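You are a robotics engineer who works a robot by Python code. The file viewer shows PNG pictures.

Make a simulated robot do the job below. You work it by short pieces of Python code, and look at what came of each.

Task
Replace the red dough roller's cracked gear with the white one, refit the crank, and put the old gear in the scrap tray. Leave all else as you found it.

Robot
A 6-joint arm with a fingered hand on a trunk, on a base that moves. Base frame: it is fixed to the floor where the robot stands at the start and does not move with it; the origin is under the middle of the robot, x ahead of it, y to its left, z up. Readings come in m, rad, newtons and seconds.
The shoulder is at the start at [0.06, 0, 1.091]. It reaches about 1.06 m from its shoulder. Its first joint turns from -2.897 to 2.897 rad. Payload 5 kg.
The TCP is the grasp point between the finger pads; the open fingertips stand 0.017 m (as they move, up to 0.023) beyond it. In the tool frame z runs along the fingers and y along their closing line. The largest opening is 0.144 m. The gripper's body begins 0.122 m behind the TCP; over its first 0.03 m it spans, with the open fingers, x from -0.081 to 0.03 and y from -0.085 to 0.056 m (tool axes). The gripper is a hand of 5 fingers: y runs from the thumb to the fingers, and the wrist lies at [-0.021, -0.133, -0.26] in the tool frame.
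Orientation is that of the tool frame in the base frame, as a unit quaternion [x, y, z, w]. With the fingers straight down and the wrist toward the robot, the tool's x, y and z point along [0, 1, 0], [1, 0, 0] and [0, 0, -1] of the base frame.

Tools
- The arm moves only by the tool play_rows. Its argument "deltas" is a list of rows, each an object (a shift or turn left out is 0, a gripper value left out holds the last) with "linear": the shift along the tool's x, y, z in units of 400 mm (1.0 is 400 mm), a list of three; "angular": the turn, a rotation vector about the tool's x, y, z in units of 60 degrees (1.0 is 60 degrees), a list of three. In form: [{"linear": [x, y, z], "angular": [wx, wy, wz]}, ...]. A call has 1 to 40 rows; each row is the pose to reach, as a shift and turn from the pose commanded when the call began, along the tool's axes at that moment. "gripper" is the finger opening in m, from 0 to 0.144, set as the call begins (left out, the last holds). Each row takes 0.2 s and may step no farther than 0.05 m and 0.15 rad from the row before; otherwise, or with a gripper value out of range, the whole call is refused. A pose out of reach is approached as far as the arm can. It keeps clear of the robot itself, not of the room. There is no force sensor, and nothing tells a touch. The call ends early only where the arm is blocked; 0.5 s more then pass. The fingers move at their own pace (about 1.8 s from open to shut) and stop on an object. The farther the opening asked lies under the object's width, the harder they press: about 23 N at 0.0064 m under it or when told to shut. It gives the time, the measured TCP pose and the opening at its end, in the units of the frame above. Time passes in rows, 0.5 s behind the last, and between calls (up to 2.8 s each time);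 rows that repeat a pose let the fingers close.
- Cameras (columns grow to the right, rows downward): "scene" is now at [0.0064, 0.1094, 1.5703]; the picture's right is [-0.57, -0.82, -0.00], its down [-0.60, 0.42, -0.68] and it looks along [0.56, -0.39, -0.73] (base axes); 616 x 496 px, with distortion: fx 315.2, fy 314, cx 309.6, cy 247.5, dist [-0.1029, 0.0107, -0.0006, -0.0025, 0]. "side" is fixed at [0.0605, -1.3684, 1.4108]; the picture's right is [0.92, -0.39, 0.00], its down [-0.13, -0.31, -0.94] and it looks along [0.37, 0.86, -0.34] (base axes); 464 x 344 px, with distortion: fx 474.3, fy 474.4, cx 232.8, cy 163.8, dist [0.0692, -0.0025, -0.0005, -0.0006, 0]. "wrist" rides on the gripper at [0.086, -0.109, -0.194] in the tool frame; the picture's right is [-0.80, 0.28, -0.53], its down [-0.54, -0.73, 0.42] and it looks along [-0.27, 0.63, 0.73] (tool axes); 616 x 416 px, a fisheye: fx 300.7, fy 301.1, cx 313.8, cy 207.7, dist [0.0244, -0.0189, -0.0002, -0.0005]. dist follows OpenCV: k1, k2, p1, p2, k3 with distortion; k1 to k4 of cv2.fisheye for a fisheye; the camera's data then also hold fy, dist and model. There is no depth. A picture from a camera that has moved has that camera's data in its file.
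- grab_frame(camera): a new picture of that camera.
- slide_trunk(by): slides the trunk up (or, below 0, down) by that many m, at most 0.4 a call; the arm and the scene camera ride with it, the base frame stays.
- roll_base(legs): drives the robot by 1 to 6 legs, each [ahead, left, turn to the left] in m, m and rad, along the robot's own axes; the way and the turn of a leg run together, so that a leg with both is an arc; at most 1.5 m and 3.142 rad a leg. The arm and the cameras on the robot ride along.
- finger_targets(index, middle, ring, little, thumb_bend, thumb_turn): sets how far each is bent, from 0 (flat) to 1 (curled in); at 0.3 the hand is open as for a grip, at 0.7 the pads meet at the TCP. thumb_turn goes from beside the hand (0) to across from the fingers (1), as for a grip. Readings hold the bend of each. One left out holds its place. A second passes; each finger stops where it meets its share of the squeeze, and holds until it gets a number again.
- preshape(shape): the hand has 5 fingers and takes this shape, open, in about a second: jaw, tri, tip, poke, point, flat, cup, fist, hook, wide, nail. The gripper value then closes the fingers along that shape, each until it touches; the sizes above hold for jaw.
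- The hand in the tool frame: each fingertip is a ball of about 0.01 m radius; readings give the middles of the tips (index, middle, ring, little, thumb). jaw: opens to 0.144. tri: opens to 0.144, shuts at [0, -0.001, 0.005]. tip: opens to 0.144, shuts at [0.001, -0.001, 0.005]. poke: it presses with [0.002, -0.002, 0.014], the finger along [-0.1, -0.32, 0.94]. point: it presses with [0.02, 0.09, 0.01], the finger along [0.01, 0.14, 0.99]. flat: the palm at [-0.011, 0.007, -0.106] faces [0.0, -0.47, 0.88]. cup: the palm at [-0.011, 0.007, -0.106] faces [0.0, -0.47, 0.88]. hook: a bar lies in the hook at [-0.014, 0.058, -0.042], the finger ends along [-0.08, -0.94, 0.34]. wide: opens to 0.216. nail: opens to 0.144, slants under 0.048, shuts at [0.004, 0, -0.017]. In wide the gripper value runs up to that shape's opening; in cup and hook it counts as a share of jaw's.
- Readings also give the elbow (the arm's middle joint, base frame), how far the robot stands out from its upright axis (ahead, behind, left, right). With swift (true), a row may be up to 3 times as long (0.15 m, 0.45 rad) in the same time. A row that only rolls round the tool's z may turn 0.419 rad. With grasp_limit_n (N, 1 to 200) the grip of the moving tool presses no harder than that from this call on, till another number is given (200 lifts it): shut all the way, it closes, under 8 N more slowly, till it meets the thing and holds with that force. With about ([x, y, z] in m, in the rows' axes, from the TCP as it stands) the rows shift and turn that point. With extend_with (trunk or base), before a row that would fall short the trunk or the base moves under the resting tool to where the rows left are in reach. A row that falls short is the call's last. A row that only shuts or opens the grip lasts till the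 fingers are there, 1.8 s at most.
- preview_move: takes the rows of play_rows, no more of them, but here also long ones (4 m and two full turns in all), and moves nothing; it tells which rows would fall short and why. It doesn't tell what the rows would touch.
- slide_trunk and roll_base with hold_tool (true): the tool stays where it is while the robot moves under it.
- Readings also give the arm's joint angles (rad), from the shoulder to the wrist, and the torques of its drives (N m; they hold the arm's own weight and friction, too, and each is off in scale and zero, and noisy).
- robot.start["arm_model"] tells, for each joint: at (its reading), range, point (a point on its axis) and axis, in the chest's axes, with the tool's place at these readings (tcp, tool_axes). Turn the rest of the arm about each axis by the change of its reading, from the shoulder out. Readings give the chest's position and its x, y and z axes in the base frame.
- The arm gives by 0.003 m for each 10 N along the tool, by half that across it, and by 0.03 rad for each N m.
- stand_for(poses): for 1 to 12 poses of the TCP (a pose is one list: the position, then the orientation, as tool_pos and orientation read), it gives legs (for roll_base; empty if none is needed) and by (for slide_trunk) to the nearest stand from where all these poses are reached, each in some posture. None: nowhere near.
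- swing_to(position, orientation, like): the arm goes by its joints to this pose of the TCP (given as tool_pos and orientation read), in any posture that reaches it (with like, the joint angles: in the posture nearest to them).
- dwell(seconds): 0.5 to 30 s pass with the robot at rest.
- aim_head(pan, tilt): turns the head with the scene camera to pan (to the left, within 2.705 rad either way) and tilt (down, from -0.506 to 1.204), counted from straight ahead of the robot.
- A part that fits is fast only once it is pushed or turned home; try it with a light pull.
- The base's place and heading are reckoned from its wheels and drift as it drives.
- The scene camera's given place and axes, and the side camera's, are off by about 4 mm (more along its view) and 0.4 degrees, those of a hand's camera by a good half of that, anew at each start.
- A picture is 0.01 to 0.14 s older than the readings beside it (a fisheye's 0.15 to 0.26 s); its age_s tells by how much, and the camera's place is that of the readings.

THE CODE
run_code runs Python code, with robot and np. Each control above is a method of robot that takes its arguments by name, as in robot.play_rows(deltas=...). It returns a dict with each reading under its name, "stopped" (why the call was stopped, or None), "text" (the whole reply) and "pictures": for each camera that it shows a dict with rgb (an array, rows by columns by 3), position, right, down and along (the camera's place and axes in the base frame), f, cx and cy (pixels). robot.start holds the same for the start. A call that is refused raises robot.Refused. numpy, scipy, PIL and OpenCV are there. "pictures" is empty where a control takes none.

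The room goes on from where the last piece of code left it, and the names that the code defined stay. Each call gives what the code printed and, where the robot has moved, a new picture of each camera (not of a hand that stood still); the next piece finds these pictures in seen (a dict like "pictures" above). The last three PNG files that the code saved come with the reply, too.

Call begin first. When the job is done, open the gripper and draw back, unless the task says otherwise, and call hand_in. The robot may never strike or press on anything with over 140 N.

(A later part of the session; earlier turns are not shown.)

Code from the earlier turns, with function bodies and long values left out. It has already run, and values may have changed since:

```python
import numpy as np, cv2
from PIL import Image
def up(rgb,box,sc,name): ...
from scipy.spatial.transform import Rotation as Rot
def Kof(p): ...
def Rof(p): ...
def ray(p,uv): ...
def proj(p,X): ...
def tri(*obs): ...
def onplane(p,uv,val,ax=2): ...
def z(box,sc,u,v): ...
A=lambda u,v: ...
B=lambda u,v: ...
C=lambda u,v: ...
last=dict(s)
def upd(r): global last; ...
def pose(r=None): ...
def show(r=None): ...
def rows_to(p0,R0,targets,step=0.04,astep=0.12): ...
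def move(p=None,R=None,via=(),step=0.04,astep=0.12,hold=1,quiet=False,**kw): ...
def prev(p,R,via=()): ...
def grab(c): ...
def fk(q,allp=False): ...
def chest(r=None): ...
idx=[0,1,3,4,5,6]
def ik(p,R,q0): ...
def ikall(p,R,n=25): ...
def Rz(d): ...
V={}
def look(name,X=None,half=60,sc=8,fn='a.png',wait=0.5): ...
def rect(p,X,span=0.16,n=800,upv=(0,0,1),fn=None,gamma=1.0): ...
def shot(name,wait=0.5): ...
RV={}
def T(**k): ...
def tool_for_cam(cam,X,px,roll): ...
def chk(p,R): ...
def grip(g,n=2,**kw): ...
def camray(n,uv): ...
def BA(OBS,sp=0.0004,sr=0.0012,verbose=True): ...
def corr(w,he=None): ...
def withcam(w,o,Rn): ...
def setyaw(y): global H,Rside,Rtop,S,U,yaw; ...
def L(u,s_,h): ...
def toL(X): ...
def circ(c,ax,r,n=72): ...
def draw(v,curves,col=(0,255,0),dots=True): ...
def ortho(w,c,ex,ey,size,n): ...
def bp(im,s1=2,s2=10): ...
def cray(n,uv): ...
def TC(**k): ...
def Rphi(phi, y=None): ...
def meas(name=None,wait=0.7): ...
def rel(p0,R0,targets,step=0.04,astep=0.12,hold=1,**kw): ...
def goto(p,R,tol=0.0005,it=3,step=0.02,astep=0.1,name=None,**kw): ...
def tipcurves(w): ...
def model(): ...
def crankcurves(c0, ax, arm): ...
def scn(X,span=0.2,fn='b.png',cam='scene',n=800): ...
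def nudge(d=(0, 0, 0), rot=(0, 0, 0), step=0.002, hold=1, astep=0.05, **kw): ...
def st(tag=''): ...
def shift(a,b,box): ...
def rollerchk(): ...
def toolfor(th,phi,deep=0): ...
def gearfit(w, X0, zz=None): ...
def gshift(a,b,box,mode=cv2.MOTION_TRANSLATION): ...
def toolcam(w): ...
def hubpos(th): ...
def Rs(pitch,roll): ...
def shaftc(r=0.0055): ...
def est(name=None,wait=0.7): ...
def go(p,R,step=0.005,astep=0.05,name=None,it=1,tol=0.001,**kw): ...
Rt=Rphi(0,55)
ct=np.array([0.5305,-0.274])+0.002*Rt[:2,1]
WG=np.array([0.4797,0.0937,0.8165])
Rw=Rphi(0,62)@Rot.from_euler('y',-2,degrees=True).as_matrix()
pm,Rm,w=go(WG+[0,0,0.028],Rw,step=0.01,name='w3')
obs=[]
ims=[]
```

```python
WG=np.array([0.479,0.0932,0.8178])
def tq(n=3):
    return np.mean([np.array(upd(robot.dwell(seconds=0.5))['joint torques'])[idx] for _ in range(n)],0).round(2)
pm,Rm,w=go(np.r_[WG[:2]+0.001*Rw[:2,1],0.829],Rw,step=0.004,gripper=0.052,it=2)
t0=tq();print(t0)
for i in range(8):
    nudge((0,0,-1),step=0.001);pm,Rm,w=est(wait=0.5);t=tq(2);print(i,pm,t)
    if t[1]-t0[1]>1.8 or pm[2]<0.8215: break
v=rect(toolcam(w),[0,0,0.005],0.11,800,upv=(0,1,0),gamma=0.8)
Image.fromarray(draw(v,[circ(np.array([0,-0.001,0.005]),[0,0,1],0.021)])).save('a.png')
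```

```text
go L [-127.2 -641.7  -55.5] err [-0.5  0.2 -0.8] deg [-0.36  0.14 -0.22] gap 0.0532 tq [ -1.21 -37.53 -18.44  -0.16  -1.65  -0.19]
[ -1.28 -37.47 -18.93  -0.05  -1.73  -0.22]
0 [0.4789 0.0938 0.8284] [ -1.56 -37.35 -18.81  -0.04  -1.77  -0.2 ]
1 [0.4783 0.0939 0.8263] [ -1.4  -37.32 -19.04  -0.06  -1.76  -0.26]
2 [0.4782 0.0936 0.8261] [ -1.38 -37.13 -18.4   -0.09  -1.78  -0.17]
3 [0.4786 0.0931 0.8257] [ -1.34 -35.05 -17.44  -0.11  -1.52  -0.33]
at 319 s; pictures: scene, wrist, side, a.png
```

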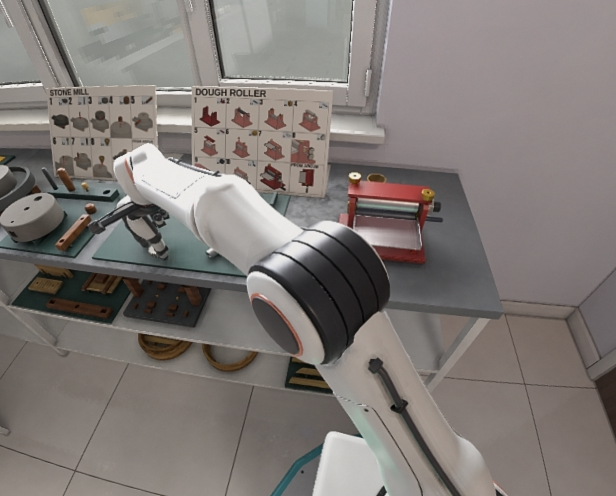

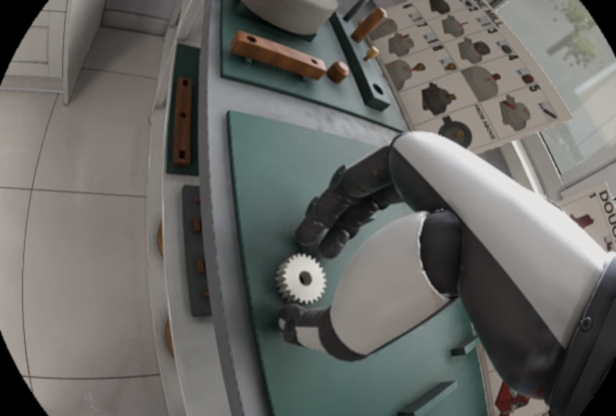

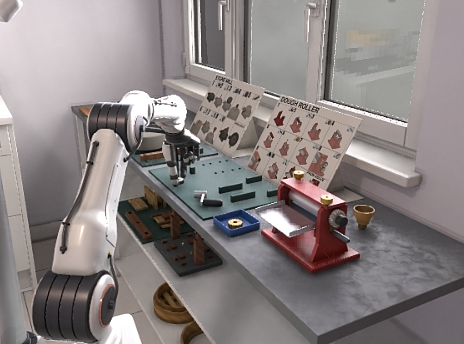

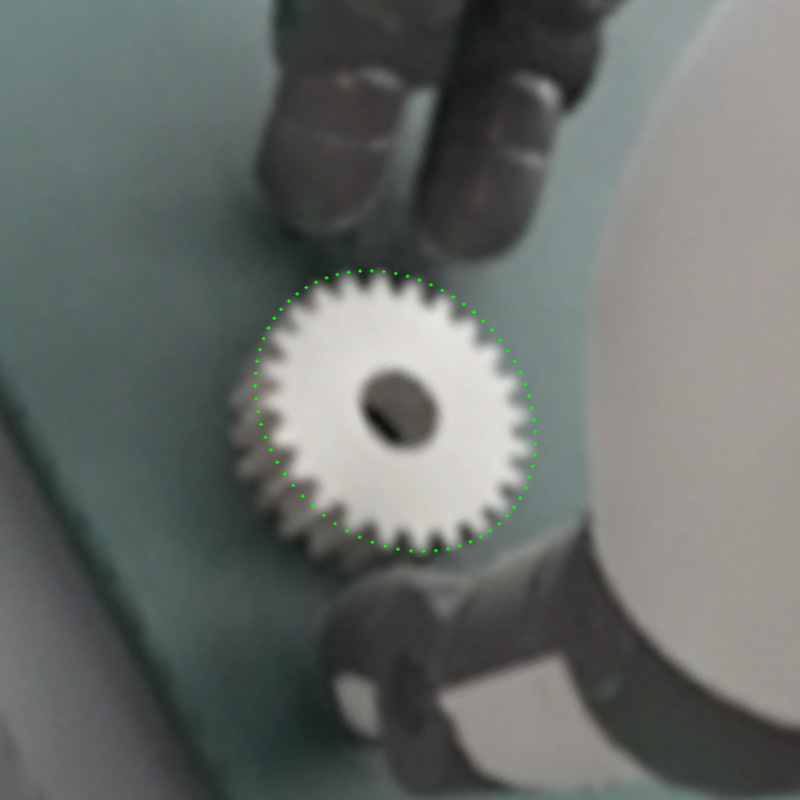

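```python
nudge((0,0,1.0),step=0.001);print(tq(2))
grip(0.0,5,grasp_limit_n=8);st('8N');pm,Rm,w1=est('w4')
def gview(w,zz=0.005,n=600):
    v=rect(toolcam(w),[0,0,0.005],0.09,n,upv=(0,1,0),gamma=0.8)
    return draw(v,[circ(np.array([0,-0.001,zz]),[0,0,1],0.021)])
Image.fromarray(np.hstack([gview(w1),gview(V['sr3'],-0.0005)])).save('a.png')
```

```text
[ -1.54 -37.09 -18.74   0.01  -1.78  -0.24]
8N L [-127.5 -641.2  -56.7] gap 0.0308 tq [ -1.55 -37.23 -19.25  -0.1   -1.79  -0.19] tips [[12.6, 23.3, 5.0], [-12.9, 23.5, 4.7], [0.4, -28.7, 4.3]]
at 323 s; pictures: scene, wrist, side, a.png
```

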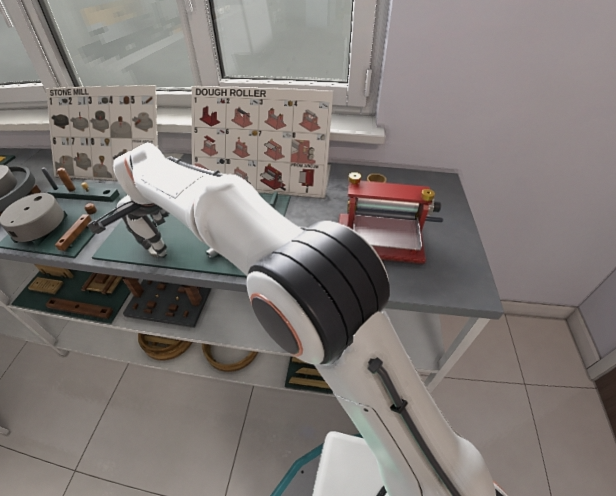

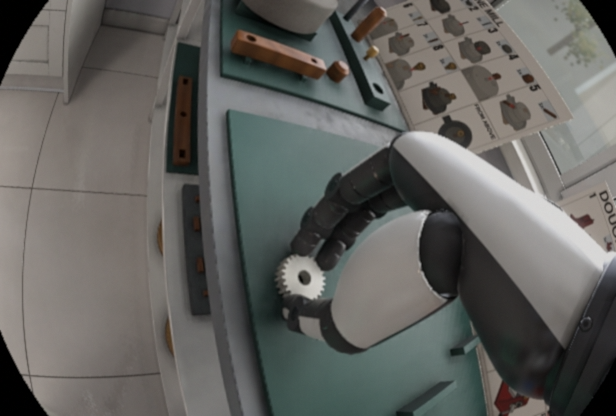

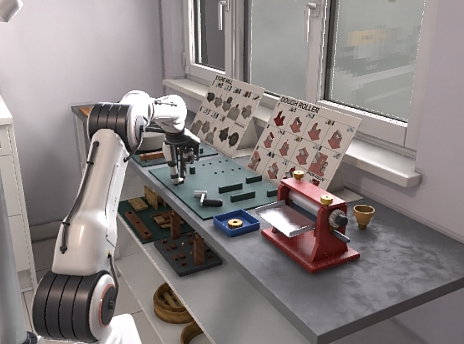

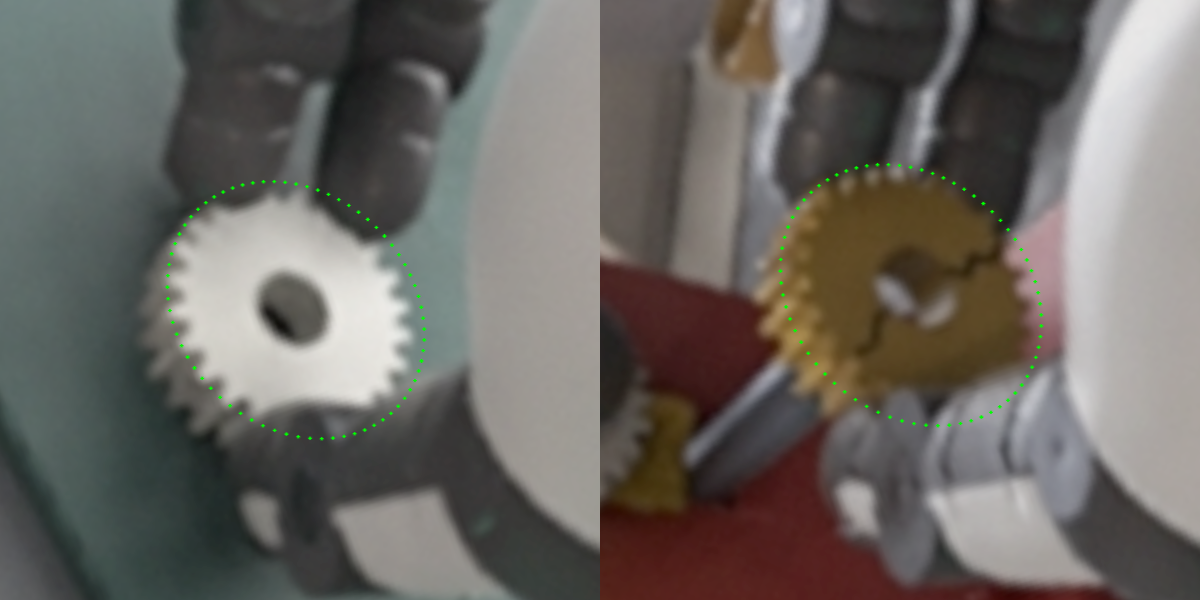

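```python
grip(0.0,3,grasp_limit_n=12);st('12N');pm,Rm,w2=est('w5')
nudge((0,0,10),step=0.002);pm,Rm,w3=est('w6');st()
nudge((0,0,30),step=0.006);pm,Rm,w4=est('w7',2.0);st()
for w in(w2,w3,w4): print(gshift(w1,w,(285,262,320,292)))
Image.fromarray(np.hstack([gview(w,n=500) for w in(w2,w3,w4)])).save('a.png')
```

```text
12N L [-127.4 -641.4  -56.5] gap 0.0286 tq [ -1.04 -37.01 -18.22  -0.09  -1.61  -0.22] tips [[12.7, 21.5, 5.6], [-11.9, 22.3, 6.2], [0.4, -28.7, 4.3]]
 L [-128.  -641.3  -48.1] gap 0.0288 tq [ -1.32 -37.31 -18.89  -0.03  -1.8   -0.18] tips [[12.7, 21.5, 5.6], [-11.9, 22.3, 6.2], [0.4, -28.7, 4.3]]
 L [-126.5 -642.2  -16.7] gap 0.0001 tq [ -1.31 -37.15 -19.15  -0.1   -1.69  -0.25] tips [[12.1, 5.1, 3.9], [-12.8, 4.3, 5.7], [0.0, -7.7, 3.7]]
[-0.28  0.35  1.  ]
[-0.43  0.61  0.99]
[-2.1  18.46  0.49]
at 330 s; pictures: scene, wrist, side, a.png
```

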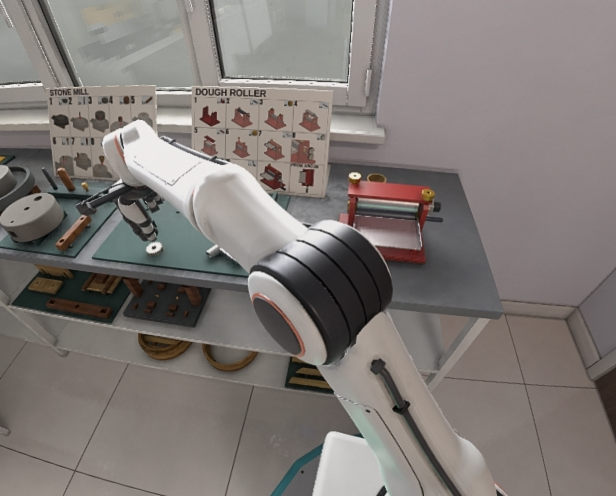

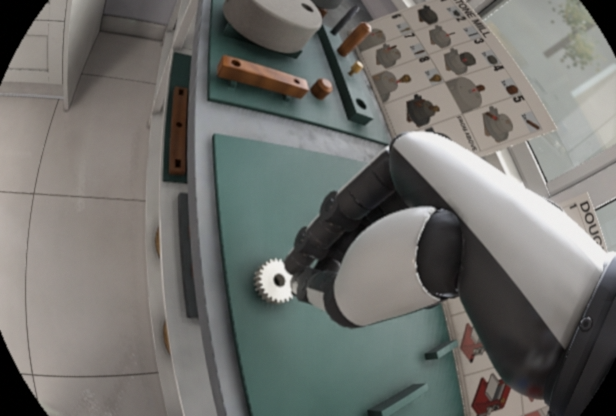

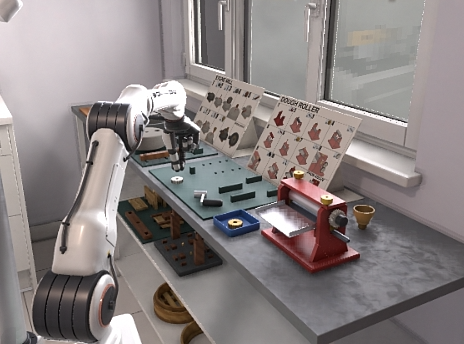

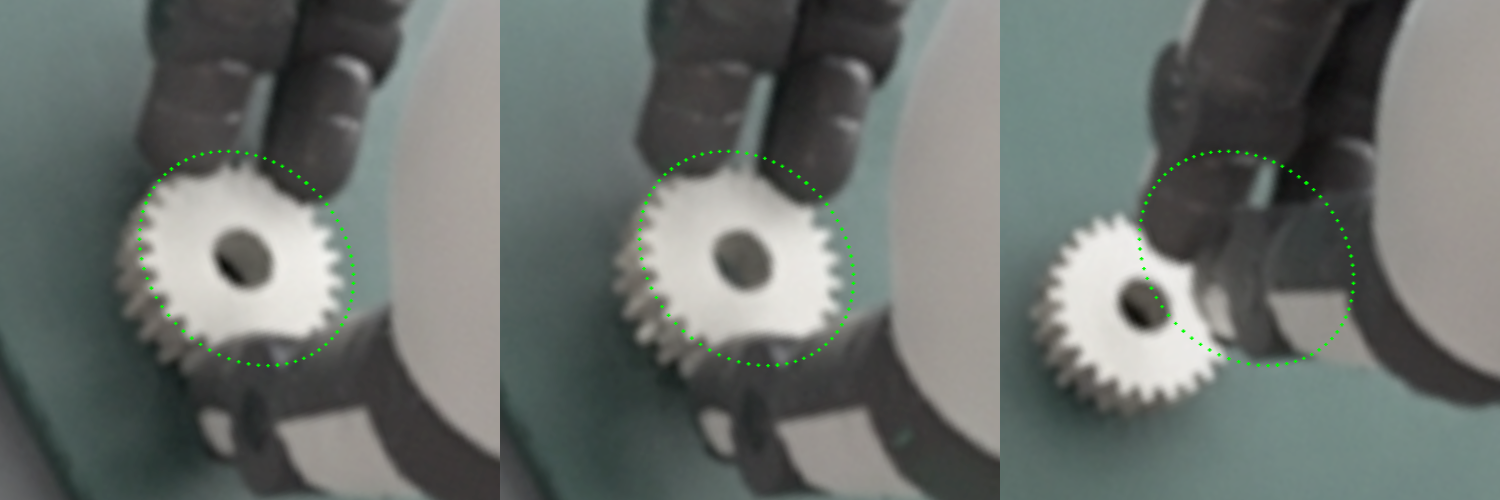

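```python
grip(0.044,4,grasp_limit_n=200)
obs=[]
pm,Rm,w=est('x0')
pm,Rm,w=go(WG+[0.02,-0.012,0.055],Rw,step=0.015,name='x1')
for n in('x0','x1'):
    o,im=gearfit(V[n],WG+[0,0.003,0]);print(n,[(a.round(4).tolist(),round(b*1000,2)) for a,b in o])
# thickness of the gear from an oblique picture
w=V['t2'];c=corr(w)
v=rect(corr(V['w3']),WG,0.07,700,gamma=0.7)
Image.fromarray(draw(v,[circ(WG+[0.0004,-0.0008,0],H,0.021),(circ(WG+[0.0004,-0.0008,-0.012],H,0.021),(255,0,0)),(circ(WG+[0.0004,-0.0008,-0.010],H,0.021),(0,0,255))])).save('a.png')
```

```text
go L [-108.7 -626.5  -11.7] err [ 0.   0.5 -0.8] deg [0.1  0.03 0.14] gap 0.0448 tq [ -1.41 -36.79 -19.18   0.1   -1.71  -0.25]
x0 [([0.4783, 0.1012, 0.8178], np.float64(19.35)), ([0.4778, 0.1012, 0.8178], np.float64(6.13))]
x1 [([0.4798, 0.1012, 0.8178], np.float64(19.33)), ([0.4795, 0.101, 0.8178], np.float64(6.16))]
at 335 s; pictures: scene, wrist, side, a.png
```

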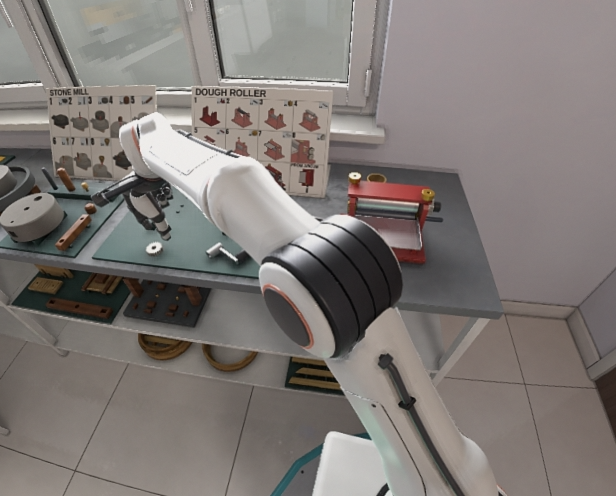

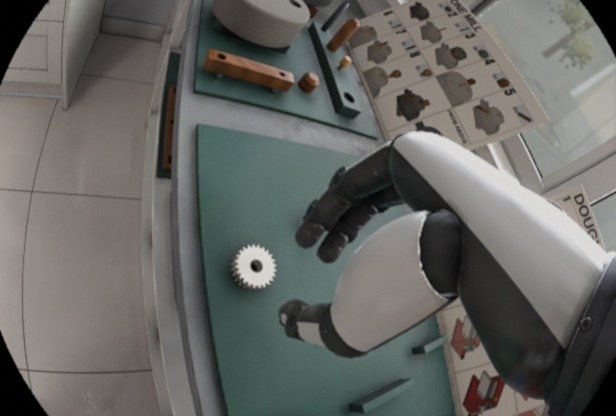

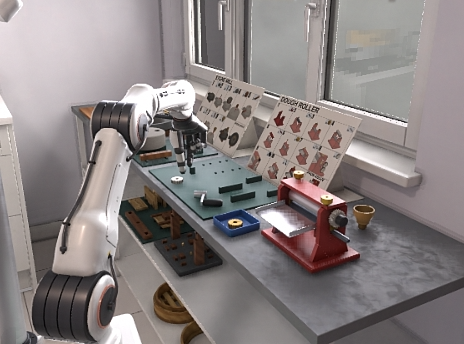

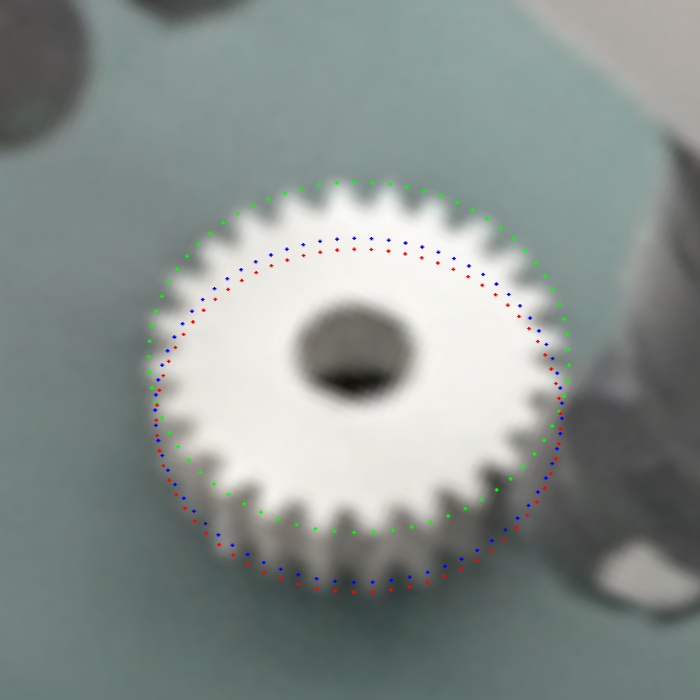

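```python
WG=np.array([0.4788,0.1008,0.8178]);Rw=Rphi(1.0,62)
pm,Rm,w=go(np.r_[WG[:2]+0.0012*Rw[:2,1],0.845],Rw,step=0.008,gripper=0.040)
pm,Rm,w=go(np.r_[WG[:2]+0.0012*Rw[:2,1],0.829],Rw,step=0.004,it=2)
t0=tq();print(t0,last['fingertips'])
for i in range(9):
    nudge((0,0,-1),step=0.001);pm,Rm,w=est(wait=0.5);t=tq(1);print(i,pm,t,np.array(last['fingertips'])[[0,1,4]].ravel()*1000,gshift(V['w4'],w,(285,262,320,292)))
    if t[1]-t0[1]>5 or pm[2]<0.820: break
Image.fromarray(gview(w,n=700)).save('a.png')
```

```text
go L [-126.  -650.4  -39.6] err [-0.  -0.8 -0.9] deg [0.11 0.03 0.23] gap 0.0388 tq [ -1.54 -37.32 -18.78   0.04  -1.68  -0.15]
go L [-126.1 -649.5  -54.6] err [-0.1  0.1  0.1] deg [-0.1   0.04  0.28] gap 0.0388 tq [ -1.81 -37.83 -18.57  -0.01  -1.65  -0.15]
[ -1.23 -38.1  -18.78   0.07  -1.69  -0.25] [[0.012, 0.0303, 0.006], [-0.0122, 0.0297, 0.0062], [-0.035, -0.0099, -0.078], [-0.0517, -0.0123, -0.0882], [-0.0005, -0.0305, 0.0045]]
0 [0.4806 0.1016 0.8277] [ -1.45 -37.98 -19.32   0.18  -1.64  -0.19] [ 12.   30.3   6.  -12.2  29.7   6.2  -0.5 -30.5   4.5] [-1.33  0.81  0.92]
1 [0.4804 0.1014 0.8273] [ -0.91 -38.6  -18.6    0.06  -1.62  -0.19] [ 12.   30.3   6.  -12.2  29.7   6.2  -0.5 -30.5   4.5] [-0.06  0.18  0.92]
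2 [0.481  0.1013 0.8257] [ -1.39 -37.37 -18.71   0.15  -1.57  -0.21] [ 12.   30.3   6.  -12.2  29.7   6.2  -0.5 -30.5   4.5] [ 0.76 -0.5   0.91]
3 [0.481  0.1013 0.8257] [ -1.   -38.19 -18.52   0.08  -1.65  -0.15] [ 12.   30.3   6.  -12.2  29.7   6.2  -0.5 -30.5   4.5] [ 0.74 -0.46  0.91]
4 [0.4797 0.102  0.8254] [ -0.92 -36.08 -18.01   0.04  -1.63  -0.34] [ 11.7  28.5   6.3 -12.2  29.7   6.2  -0.5 -30.5   4.5] [ 0.37 -0.68  0.91]
5 [0.4798 0.1022 0.8258] [ -2.02 -35.34 -16.55   0.11  -1.55  -0.32] [ 12.4  30.1   6.  -11.3  30.8   5.4  -0.5 -31.    4.2] [ 0.34 -0.27  0.91]
6 [0.4803 0.1017 0.8253] [ -2.09 -34.41 -16.29  -0.01  -1.38  -0.28] [ 12.4  30.1   6.  -11.3  30.8   5.4  -0.5 -31.    4.2] [ 0.71 -0.4   0.91]
7 [0.4803 0.1017 0.8254] [ -1.89 -33.06 -15.97  -0.08  -1.06  -0.29] [ 12.2  30.    5.5 -11.3  30.8   5.4  -0.5 -31.    4.2] [ 0.75 -0.32  0.91]
at 355 s; pictures: scene, wrist, side, a.png
```

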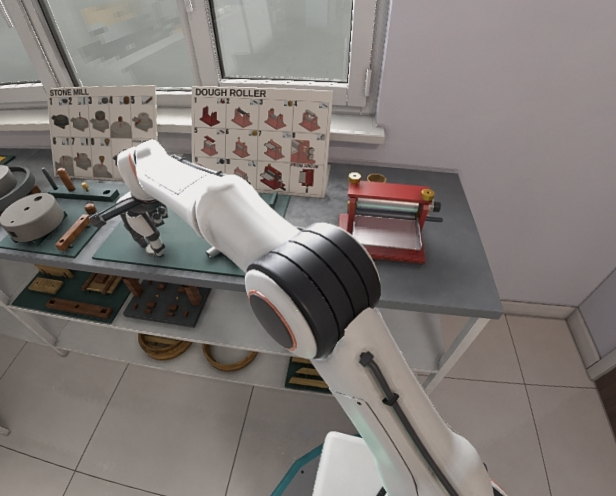

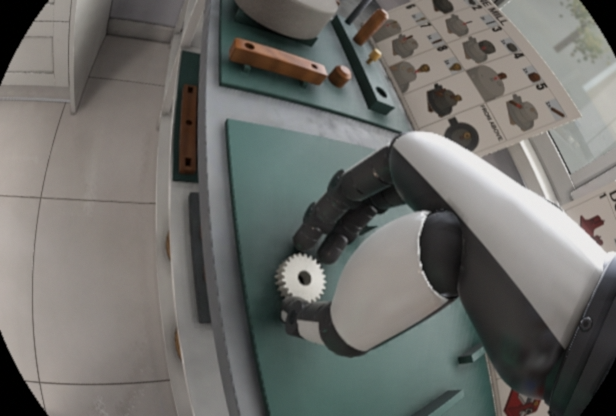

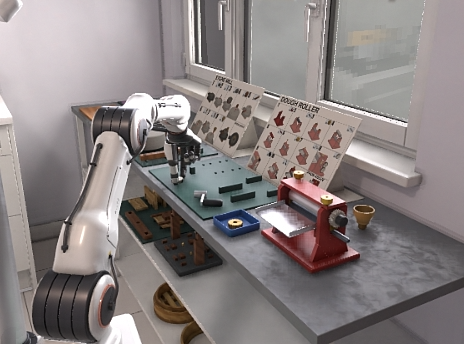

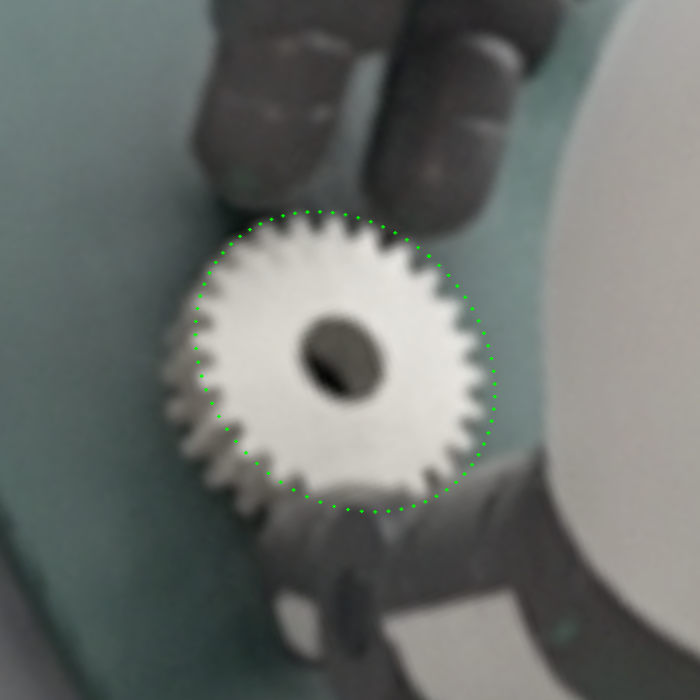

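```python
nudge((0,0,2.5),step=0.001);print(tq(1))
grip(0.0,8,grasp_limit_n=5);st('5N');pm,Rm,w1=est('y0');print(pm)
nudge((0,0,5),step=0.002)
ws=[]
for i in range(8):
    pm,Rm,w=est(wait=1.0);ws.append(w);print(last['clock'],pm,last['finger_gap'],gshift(w1,w,(285,262,320,292)),np.array(last['fingertips'])[[0,1,4]].ravel()*1000)
Image.fromarray(np.hstack([gview(w,n=500) for w in(w1,ws[0],ws[-1])])).save('a.png')
```

```text
[ -1.01 -36.01 -17.56  -0.07  -1.08  -0.22]
5N L [-126.2 -648.9  -57.9] gap 0.0282 tq [ -0.92 -35.41 -17.02  -0.16  -1.21  -0.35] tips [[12.9, 25.5, 6.2], [-11.9, 26.0, 6.1], [0.3, -25.9, 4.9]]
[0.4793 0.1013 0.8255]
361.7 [0.4803 0.1015 0.828 ] 0.0279 [-0.18  0.28  1.  ] [ 12.9  25.5   6.2 -12.4  24.3   6.    0.3 -25.9   4.9]
362.7 [0.4803 0.1015 0.8279] 0.0279 [-0.23  0.28  1.  ] [ 12.9  25.5   6.2 -12.4  24.3   6.    0.3 -25.9   4.9]
363.7 [0.4803 0.1015 0.8279] 0.029 [-0.21  0.21  1.  ] [ 12.9  25.5   6.2 -12.4  24.3   6.    1.4 -24.7   3.7]
364.7 [0.4803 0.1015 0.8279] 0.0291 [-0.26  0.04  1.  ] [ 12.9  25.5   6.2 -12.4  24.3   6.    1.4 -24.7   3.7]
365.7 [0.4803 0.1015 0.8279] 0.0291 [-0.24  0.05  0.99] [ 12.9  25.5   6.2 -12.4  24.3   6.    1.4 -24.7   3.7]
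366.7 [0.4803 0.1015 0.8279] 0.0291 [-0.24  0.04  0.99] [ 12.9  25.5   6.2 -12.4  24.3   6.    1.4 -24.7   3.7]
367.7 [0.4803 0.1014 0.8279] 0.0291 [-0.25  0.04  0.99] [ 12.9  25.5   6.2 -12.4  24.3   6.    1.4 -24.7   3.7]
368.7 [0.4803 0.1014 0.8279] 0.0291 [-0.26  0.04  0.99] [ 12.9  25.5   6.2 -12.4  24.3   6.    1.4 -24.7   3.7]
at 369 s; pictures: scene, wrist, side, a.png
```

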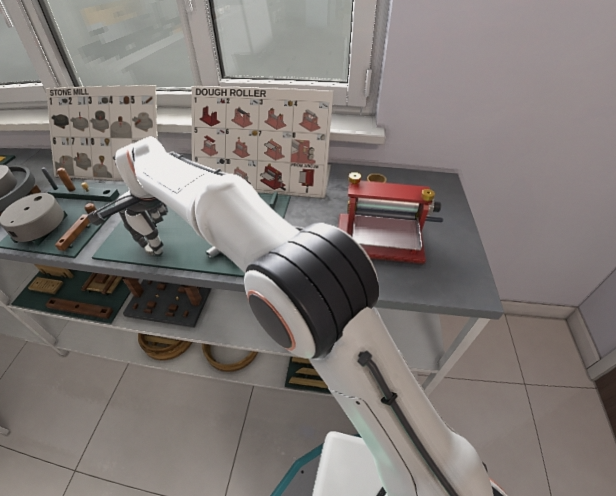

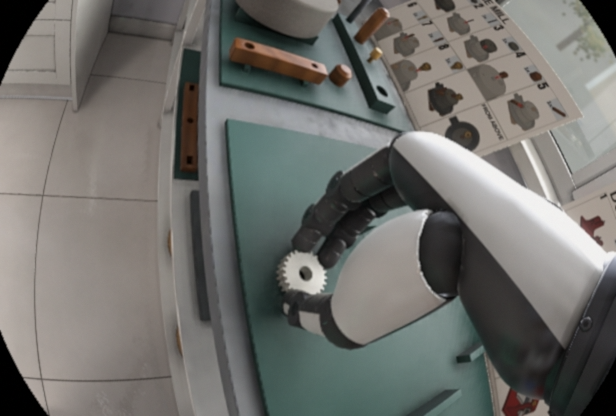

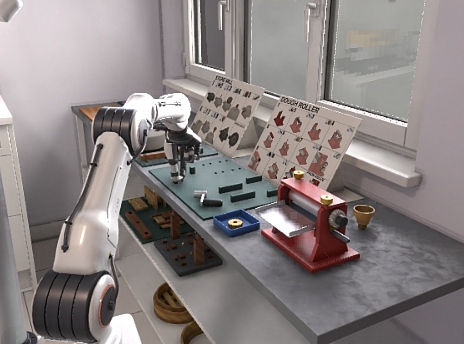

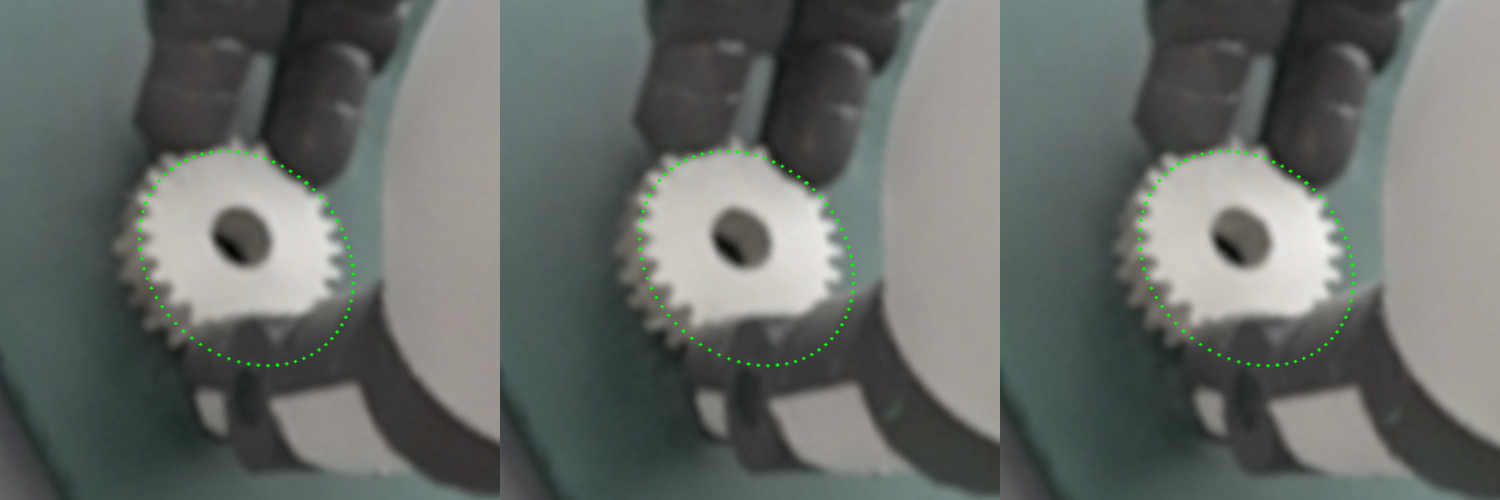

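```python
B0=np.array([0.545,0.158,0.825]);ims=[]
for n in('m1','m3','k1','t3'):
    RV['b'+n]=rect(corr(V[n]),B0,0.07,500,gamma=0.55);ims.append(RV['b'+n]['rgb'])
Image.fromarray(np.vstack([np.hstack(ims[:2]),np.hstack(ims[2:])])).save('a.png')
```

```text
at 369 s; pictures: a.png
```

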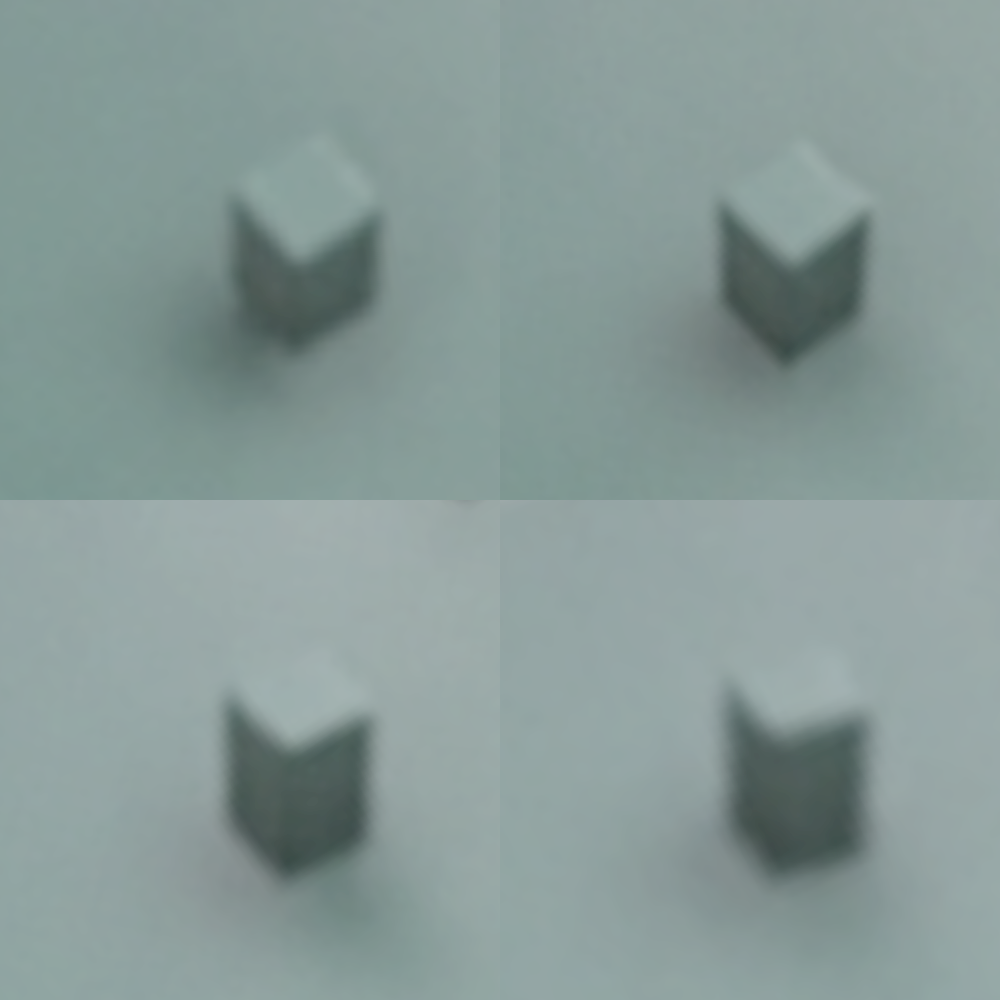

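```python
for n,bt,tp,ce in[('m1',(294,352),(298,262),(306,196)),('m3',(286,365),(292,266),(296,202)),('k1',(287,383),(291,252),(300,200)),('t3',(276,383),(282,242),(298,192))]:
    v=RV['b'+n];b=onplane(v,bt,0.8065);o,d=ray(v,tp);t=((b-o)[:2]@d[:2])/(d[:2]@d[:2]);zt=(o+t*d)[2];print(n,b,round(zt,4),onplane(v,ce,zt))
print(T(bm1=(306,196),bm3=(296,202),bk1=(300,200),bt3=(298,192)))
chk(np.array([0.552,0.158,0.86]),Rw);chk(np.array([0.552,0.158,0.84]),Rw)
```

```text
m1 [0.548  0.1502 0.8065] 0.83 [0.5547 0.1591 0.83  ]
m3 [0.5455 0.1492 0.8065] 0.8308 [0.5526 0.1577 0.8308]
k1 [0.5464 0.1489 0.8065] 0.8308 [0.553  0.1582 0.8308]
t3 [0.5465 0.151  0.8065] 0.8303 [0.5536 0.1621 0.8303]
(array([0.5522, 0.1566, 0.8333]), array([0.0013, 0.0007, 0.0008, 0.0007]))
p [0.552 0.158 0.86 ] q [-0.98  1.17  0.    0.21 -0.29  1.29 -0.47] e 0.0111 sv 0.0
 tips [[0.553, 0.186, 0.853], [0.574, 0.174, 0.854], [0.581, 0.137, 0.951], [0.595, 0.128, 0.959], [0.539, 0.137, 0.857]] wrist [0.51  0.035 1.122]
p [0.552 0.158 0.84 ] q [-0.98  1.19  0.    0.21 -0.29  1.28 -0.47] e 0.0079 sv 0.0
 tips [[0.553, 0.186, 0.833], [0.574, 0.174, 0.834], [0.581, 0.137, 0.931], [0.595, 0.128, 0.939], [0.539, 0.137, 0.837]] wrist [0.51  0.035 1.102]
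at 369 s; pictures: none, as the robot has not moved
```

```python
B0=np.array([0.615,-0.043,0.82]);ims=[]
for n in('m1','t1','t3','t2'):
    RV['b'+n]=rect(corr(V[n]),B0,0.12,600,gamma=0.55);ims.append(RV['b'+n]['rgb'])
Image.fromarray(np.vstack([np.hstack(ims[:2]),np.hstack(ims[2:])])).save('a.png')
```

```text
at 369 s; pictures: a.png
```

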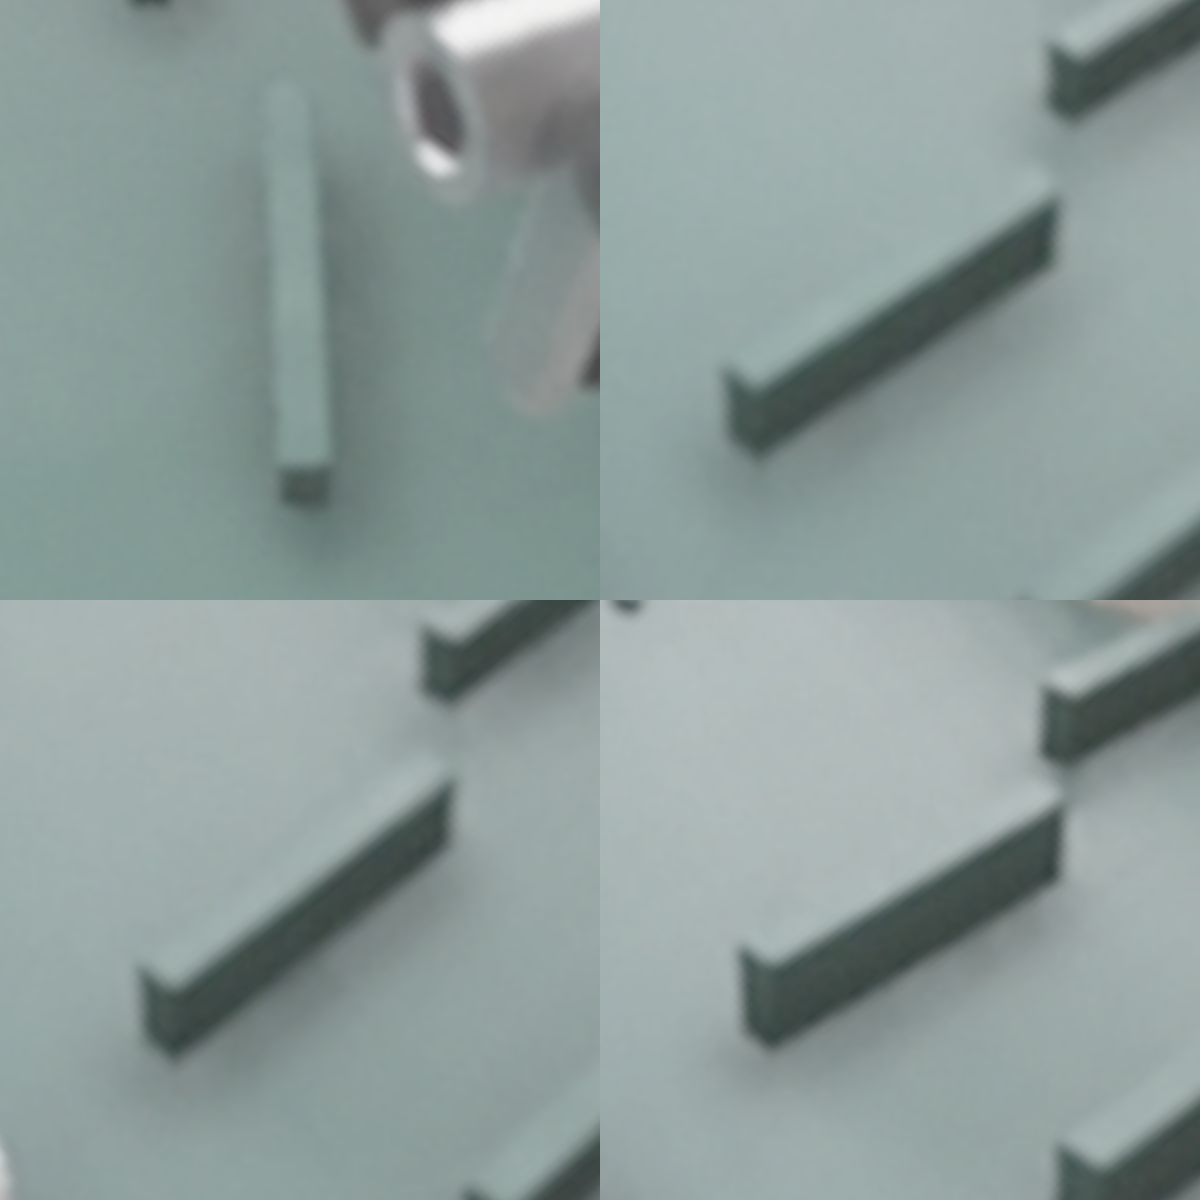

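```python
fr=T(bm1=(331,463),bt1=(155,393),bt3=(173,392),bt2=(172,366));fl=T(bm1=(277,464),bt1=(123,366),bt3=(136,360),bt2=(140,342));br=T(bm1=(308,83),bt1=(461,196),bt3=(456,176),bt2=(463,198));fb=T(bm1=(327,506),bt1=(158,459),bt3=(175,460),bt2=(170,452))
print(fr,fl,br,fb,sep='\n')
rd=(br[0]-fr[0]);rd[2]=0;rd/=np.linalg.norm(rd);RAIL=(fr[0]+fl[0])/2+rd*0.03;print(RAIL,np.degrees(np.arctan2(rd[1],rd[0])))
Rr=Rphi(1.0,88);chk(RAIL+[0,0,0.015],Rr)
def gchk(): 
    pm,Rm,w=est();print(last['clock'],pm,last['finger_gap'],gshift(V['y0'],w,(285,262,320,292)),np.array(last['fingertips'])[[0,1,4]].ravel()*1000);return pm,Rm,w
nudge((0,0,5),step=0.002);pm,Rm,w=gchk()
rel(pm,Rm,[(np.array([0.52,0.07,0.834]),Rphi(1,70))],0.005,0.02);pm,Rm,w=gchk()
Image.fromarray(gview(w)).save('a.png')
```

```text
(array([ 0.5763, -0.0516,  0.8257]), array([0.0014, 0.0022, 0.0007, 0.001 ]))
(array([ 0.5757, -0.0415,  0.826 ]), array([0.001 , 0.0025, 0.0014, 0.0014]))
(array([ 0.6604, -0.041 ,  0.8252]), array([0.0021, 0.0026, 0.0003, 0.0004]))
(array([ 0.5759, -0.051 ,  0.8062]), array([0.0008, 0.0013, 0.0008, 0.0008]))
[ 0.6058 -0.0428  0.8258] 7.143821640409774
p [ 0.6058 -0.0428  0.8408] q [-0.67  0.74  0.    0.99  0.21  1.23 -1.4 ] e 0.0 sv 0.053
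 tips [[0.594, -0.017, 0.834], [0.619, -0.019, 0.834], [0.641, -0.049, 0.932], [0.658, -0.051, 0.94], [0.604, -0.067, 0.838]] wrist [ 0.622 -0.172  1.103]
370.6 [0.4801 0.1017 0.8324] 0.0291 [-0.22  0.01  0.99] [ 12.9  25.5   6.2 -12.4  24.3   6.    1.4 -24.7   3.7]
374.1 [0.5198 0.0686 0.8346] 0.0287 [0.24 0.46 0.99] [ 12.9  25.5   6.2 -12.4  24.3   6.   -0.1 -24.9   3.8]
at 374 s; pictures: scene, wrist, side, a.png
```

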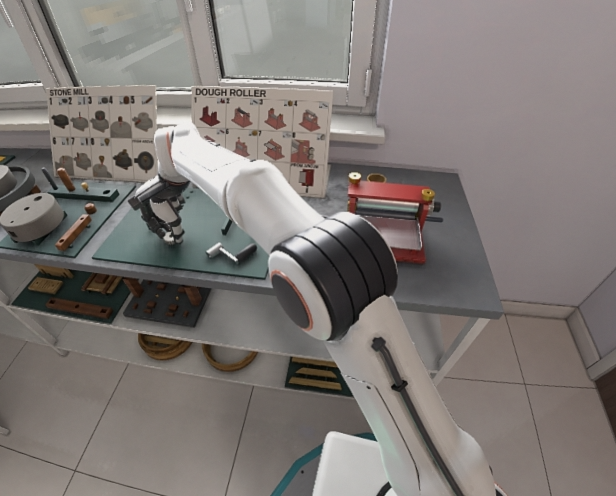

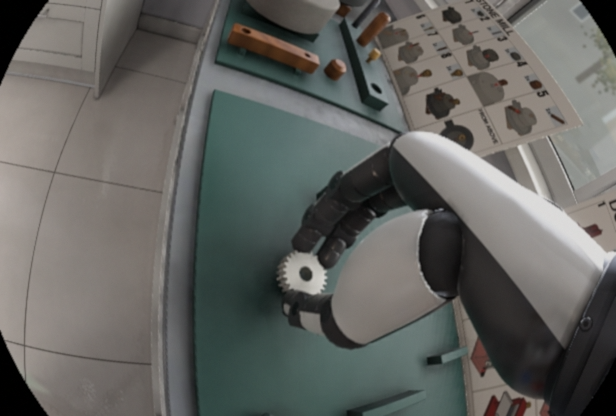

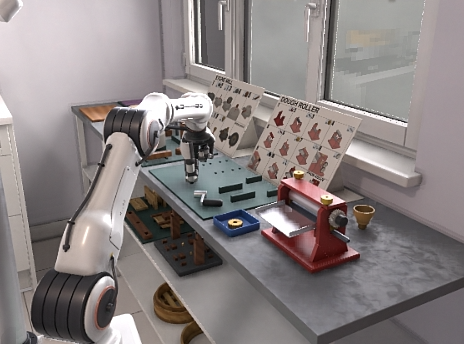

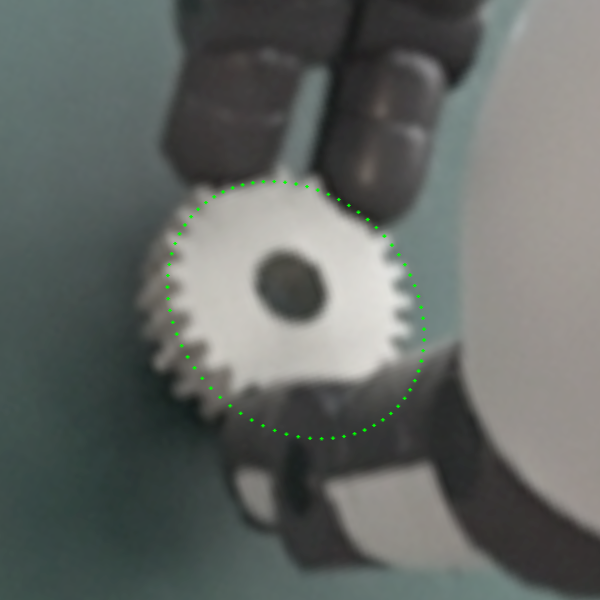

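```python
rel(pm,Rm,[(np.array([0.585,0.025,0.834]),Rr)],0.005,0.02);pm,Rm,w=gchk()
Rr=Rphi(0,90)
tgt=RAIL[:2]-0.0015*Rr[:2,1]
rel(pm,Rm,[(np.array([0.59,0.02,0.853]),Rr),(np.r_[tgt,0.853],Rr)],0.005,0.02);pm,Rm,w=gchk()
rel(pm,Rm,[(np.r_[tgt,0.8475],Rr)],0.002,0.02);pm,Rm,w=gchk()
v=rect(corr(w),RAIL,0.12,800,gamma=0.6)
Image.fromarray(draw(v,[np.array([RAIL+rd*t for t in np.linspace(-0.03,0.055,30)])])).save('a.png')
```

```text
378.4 [0.5861 0.0246 0.8341] 0.0282 [-0.79  0.21  0.99] [ 12.9  25.5   6.2 -12.4  24.3   6.    0.9 -26.2   4.5]
383.2 [ 0.6055 -0.0432  0.8537] 0.0281 [0.01 0.35 0.98] [ 13.6  26.3   4.8 -12.4  24.3   6.   -0.1 -25.    5.5]
385.1 [ 0.6059 -0.0422  0.8481] 0.028 [0.28 0.35 0.98] [ 13.6  26.3   4.8 -12.4  24.3   6.   -0.1 -25.    5.5]
at 385 s; pictures: scene, wrist, side, a.png
```

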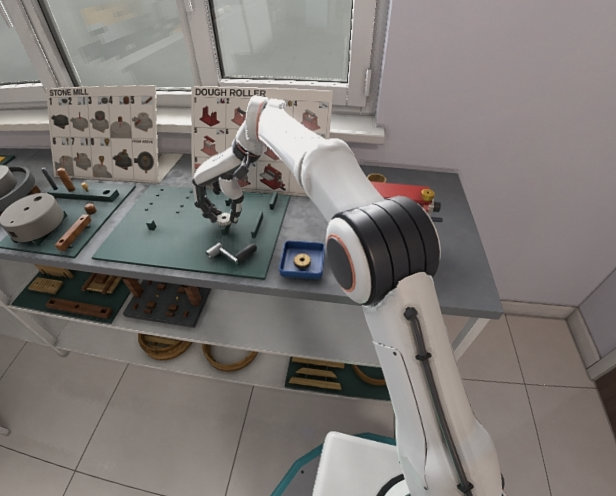

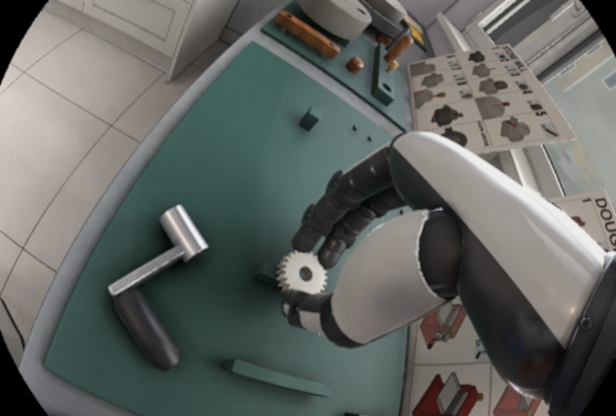

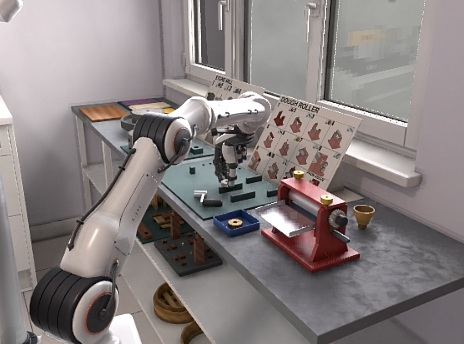

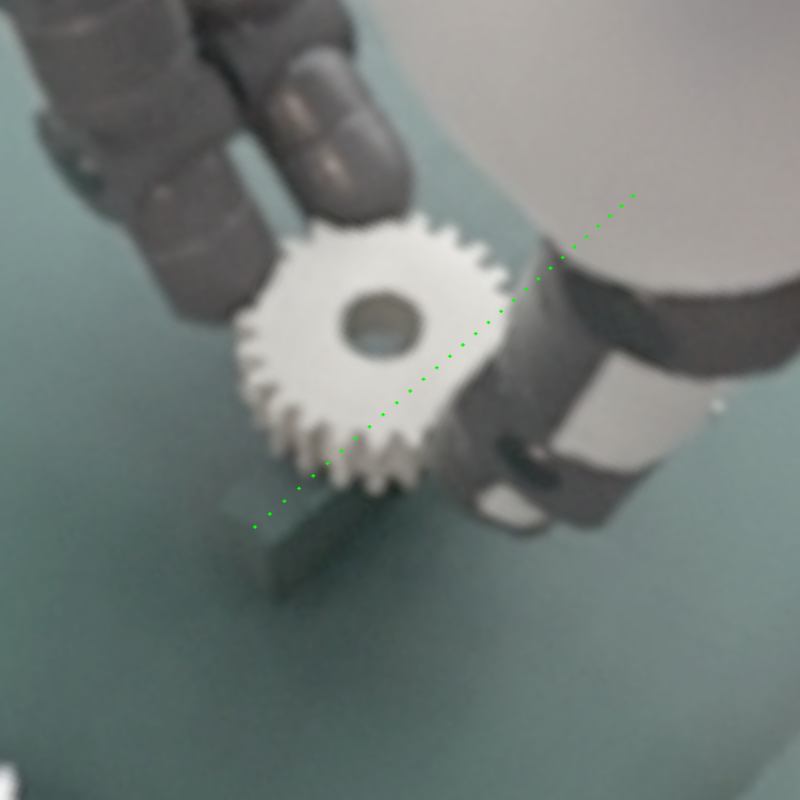

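```python
def wn(d,step=0.001,hold=1,**kw):
    p0,R0=pose();return rel(p0,R0,[(p0+np.array(d,float)/1000,R0)],step,0.05,hold,**kw)
wn((0,-2,0));pm,Rm,w=gchk();t0=tq(2);print(t0)
for i in range(7):
    wn((0,0,-1));pm,Rm,w=gchk();t=tq(1);print(t)
    if t[1]-t0[1]>1.5 or pm[2]<0.843: break
v=rect(corr(w),RAIL,0.12,800,gamma=0.6)
Image.fromarray(draw(v,[np.array([RAIL+rd*t for t in np.linspace(-0.03,0.055,30)]),(circ(RAIL+[0,0,0.012],H,0.021),(255,0,0))])).save('a.png')
```

```text
386.5 [ 0.6052 -0.0447  0.8474] 0.0288 [ 0.72 -0.32  0.98] [ 13.6  26.3   4.8 -12.1  26.6   5.2  -0.1 -25.    5.5]
[ -1.04 -34.94 -15.9    1.25   0.2   -0.26]
388.7 [ 0.6054 -0.045   0.847 ] 0.0302 [ 0.31 -0.56  0.99] [ 13.6  26.3   4.8 -11.8  25.    5.1   0.9 -24.6   3.1]
[ -1.34 -34.56 -15.99   1.24   0.15  -0.23]
390.4 [ 0.6047 -0.0452  0.8469] 0.0292 [ 0.86 -0.27  0.98] [ 13.6  26.3   4.8 -11.8  25.    5.1   0.5 -25.    5. ]
[ -1.53 -33.63 -14.76   1.08   0.37  -0.27]
392.1 [ 0.6052 -0.0462  0.8471] 0.0292 [ 0.8  -0.67  0.99] [ 13.6  26.3   4.8 -11.8  25.    5.1   1.4 -25.7   4.7]
[ -0.33 -33.08 -14.53   0.7    0.18  -0.3 ]
at 393 s; pictures: scene, wrist, side, a.png
```

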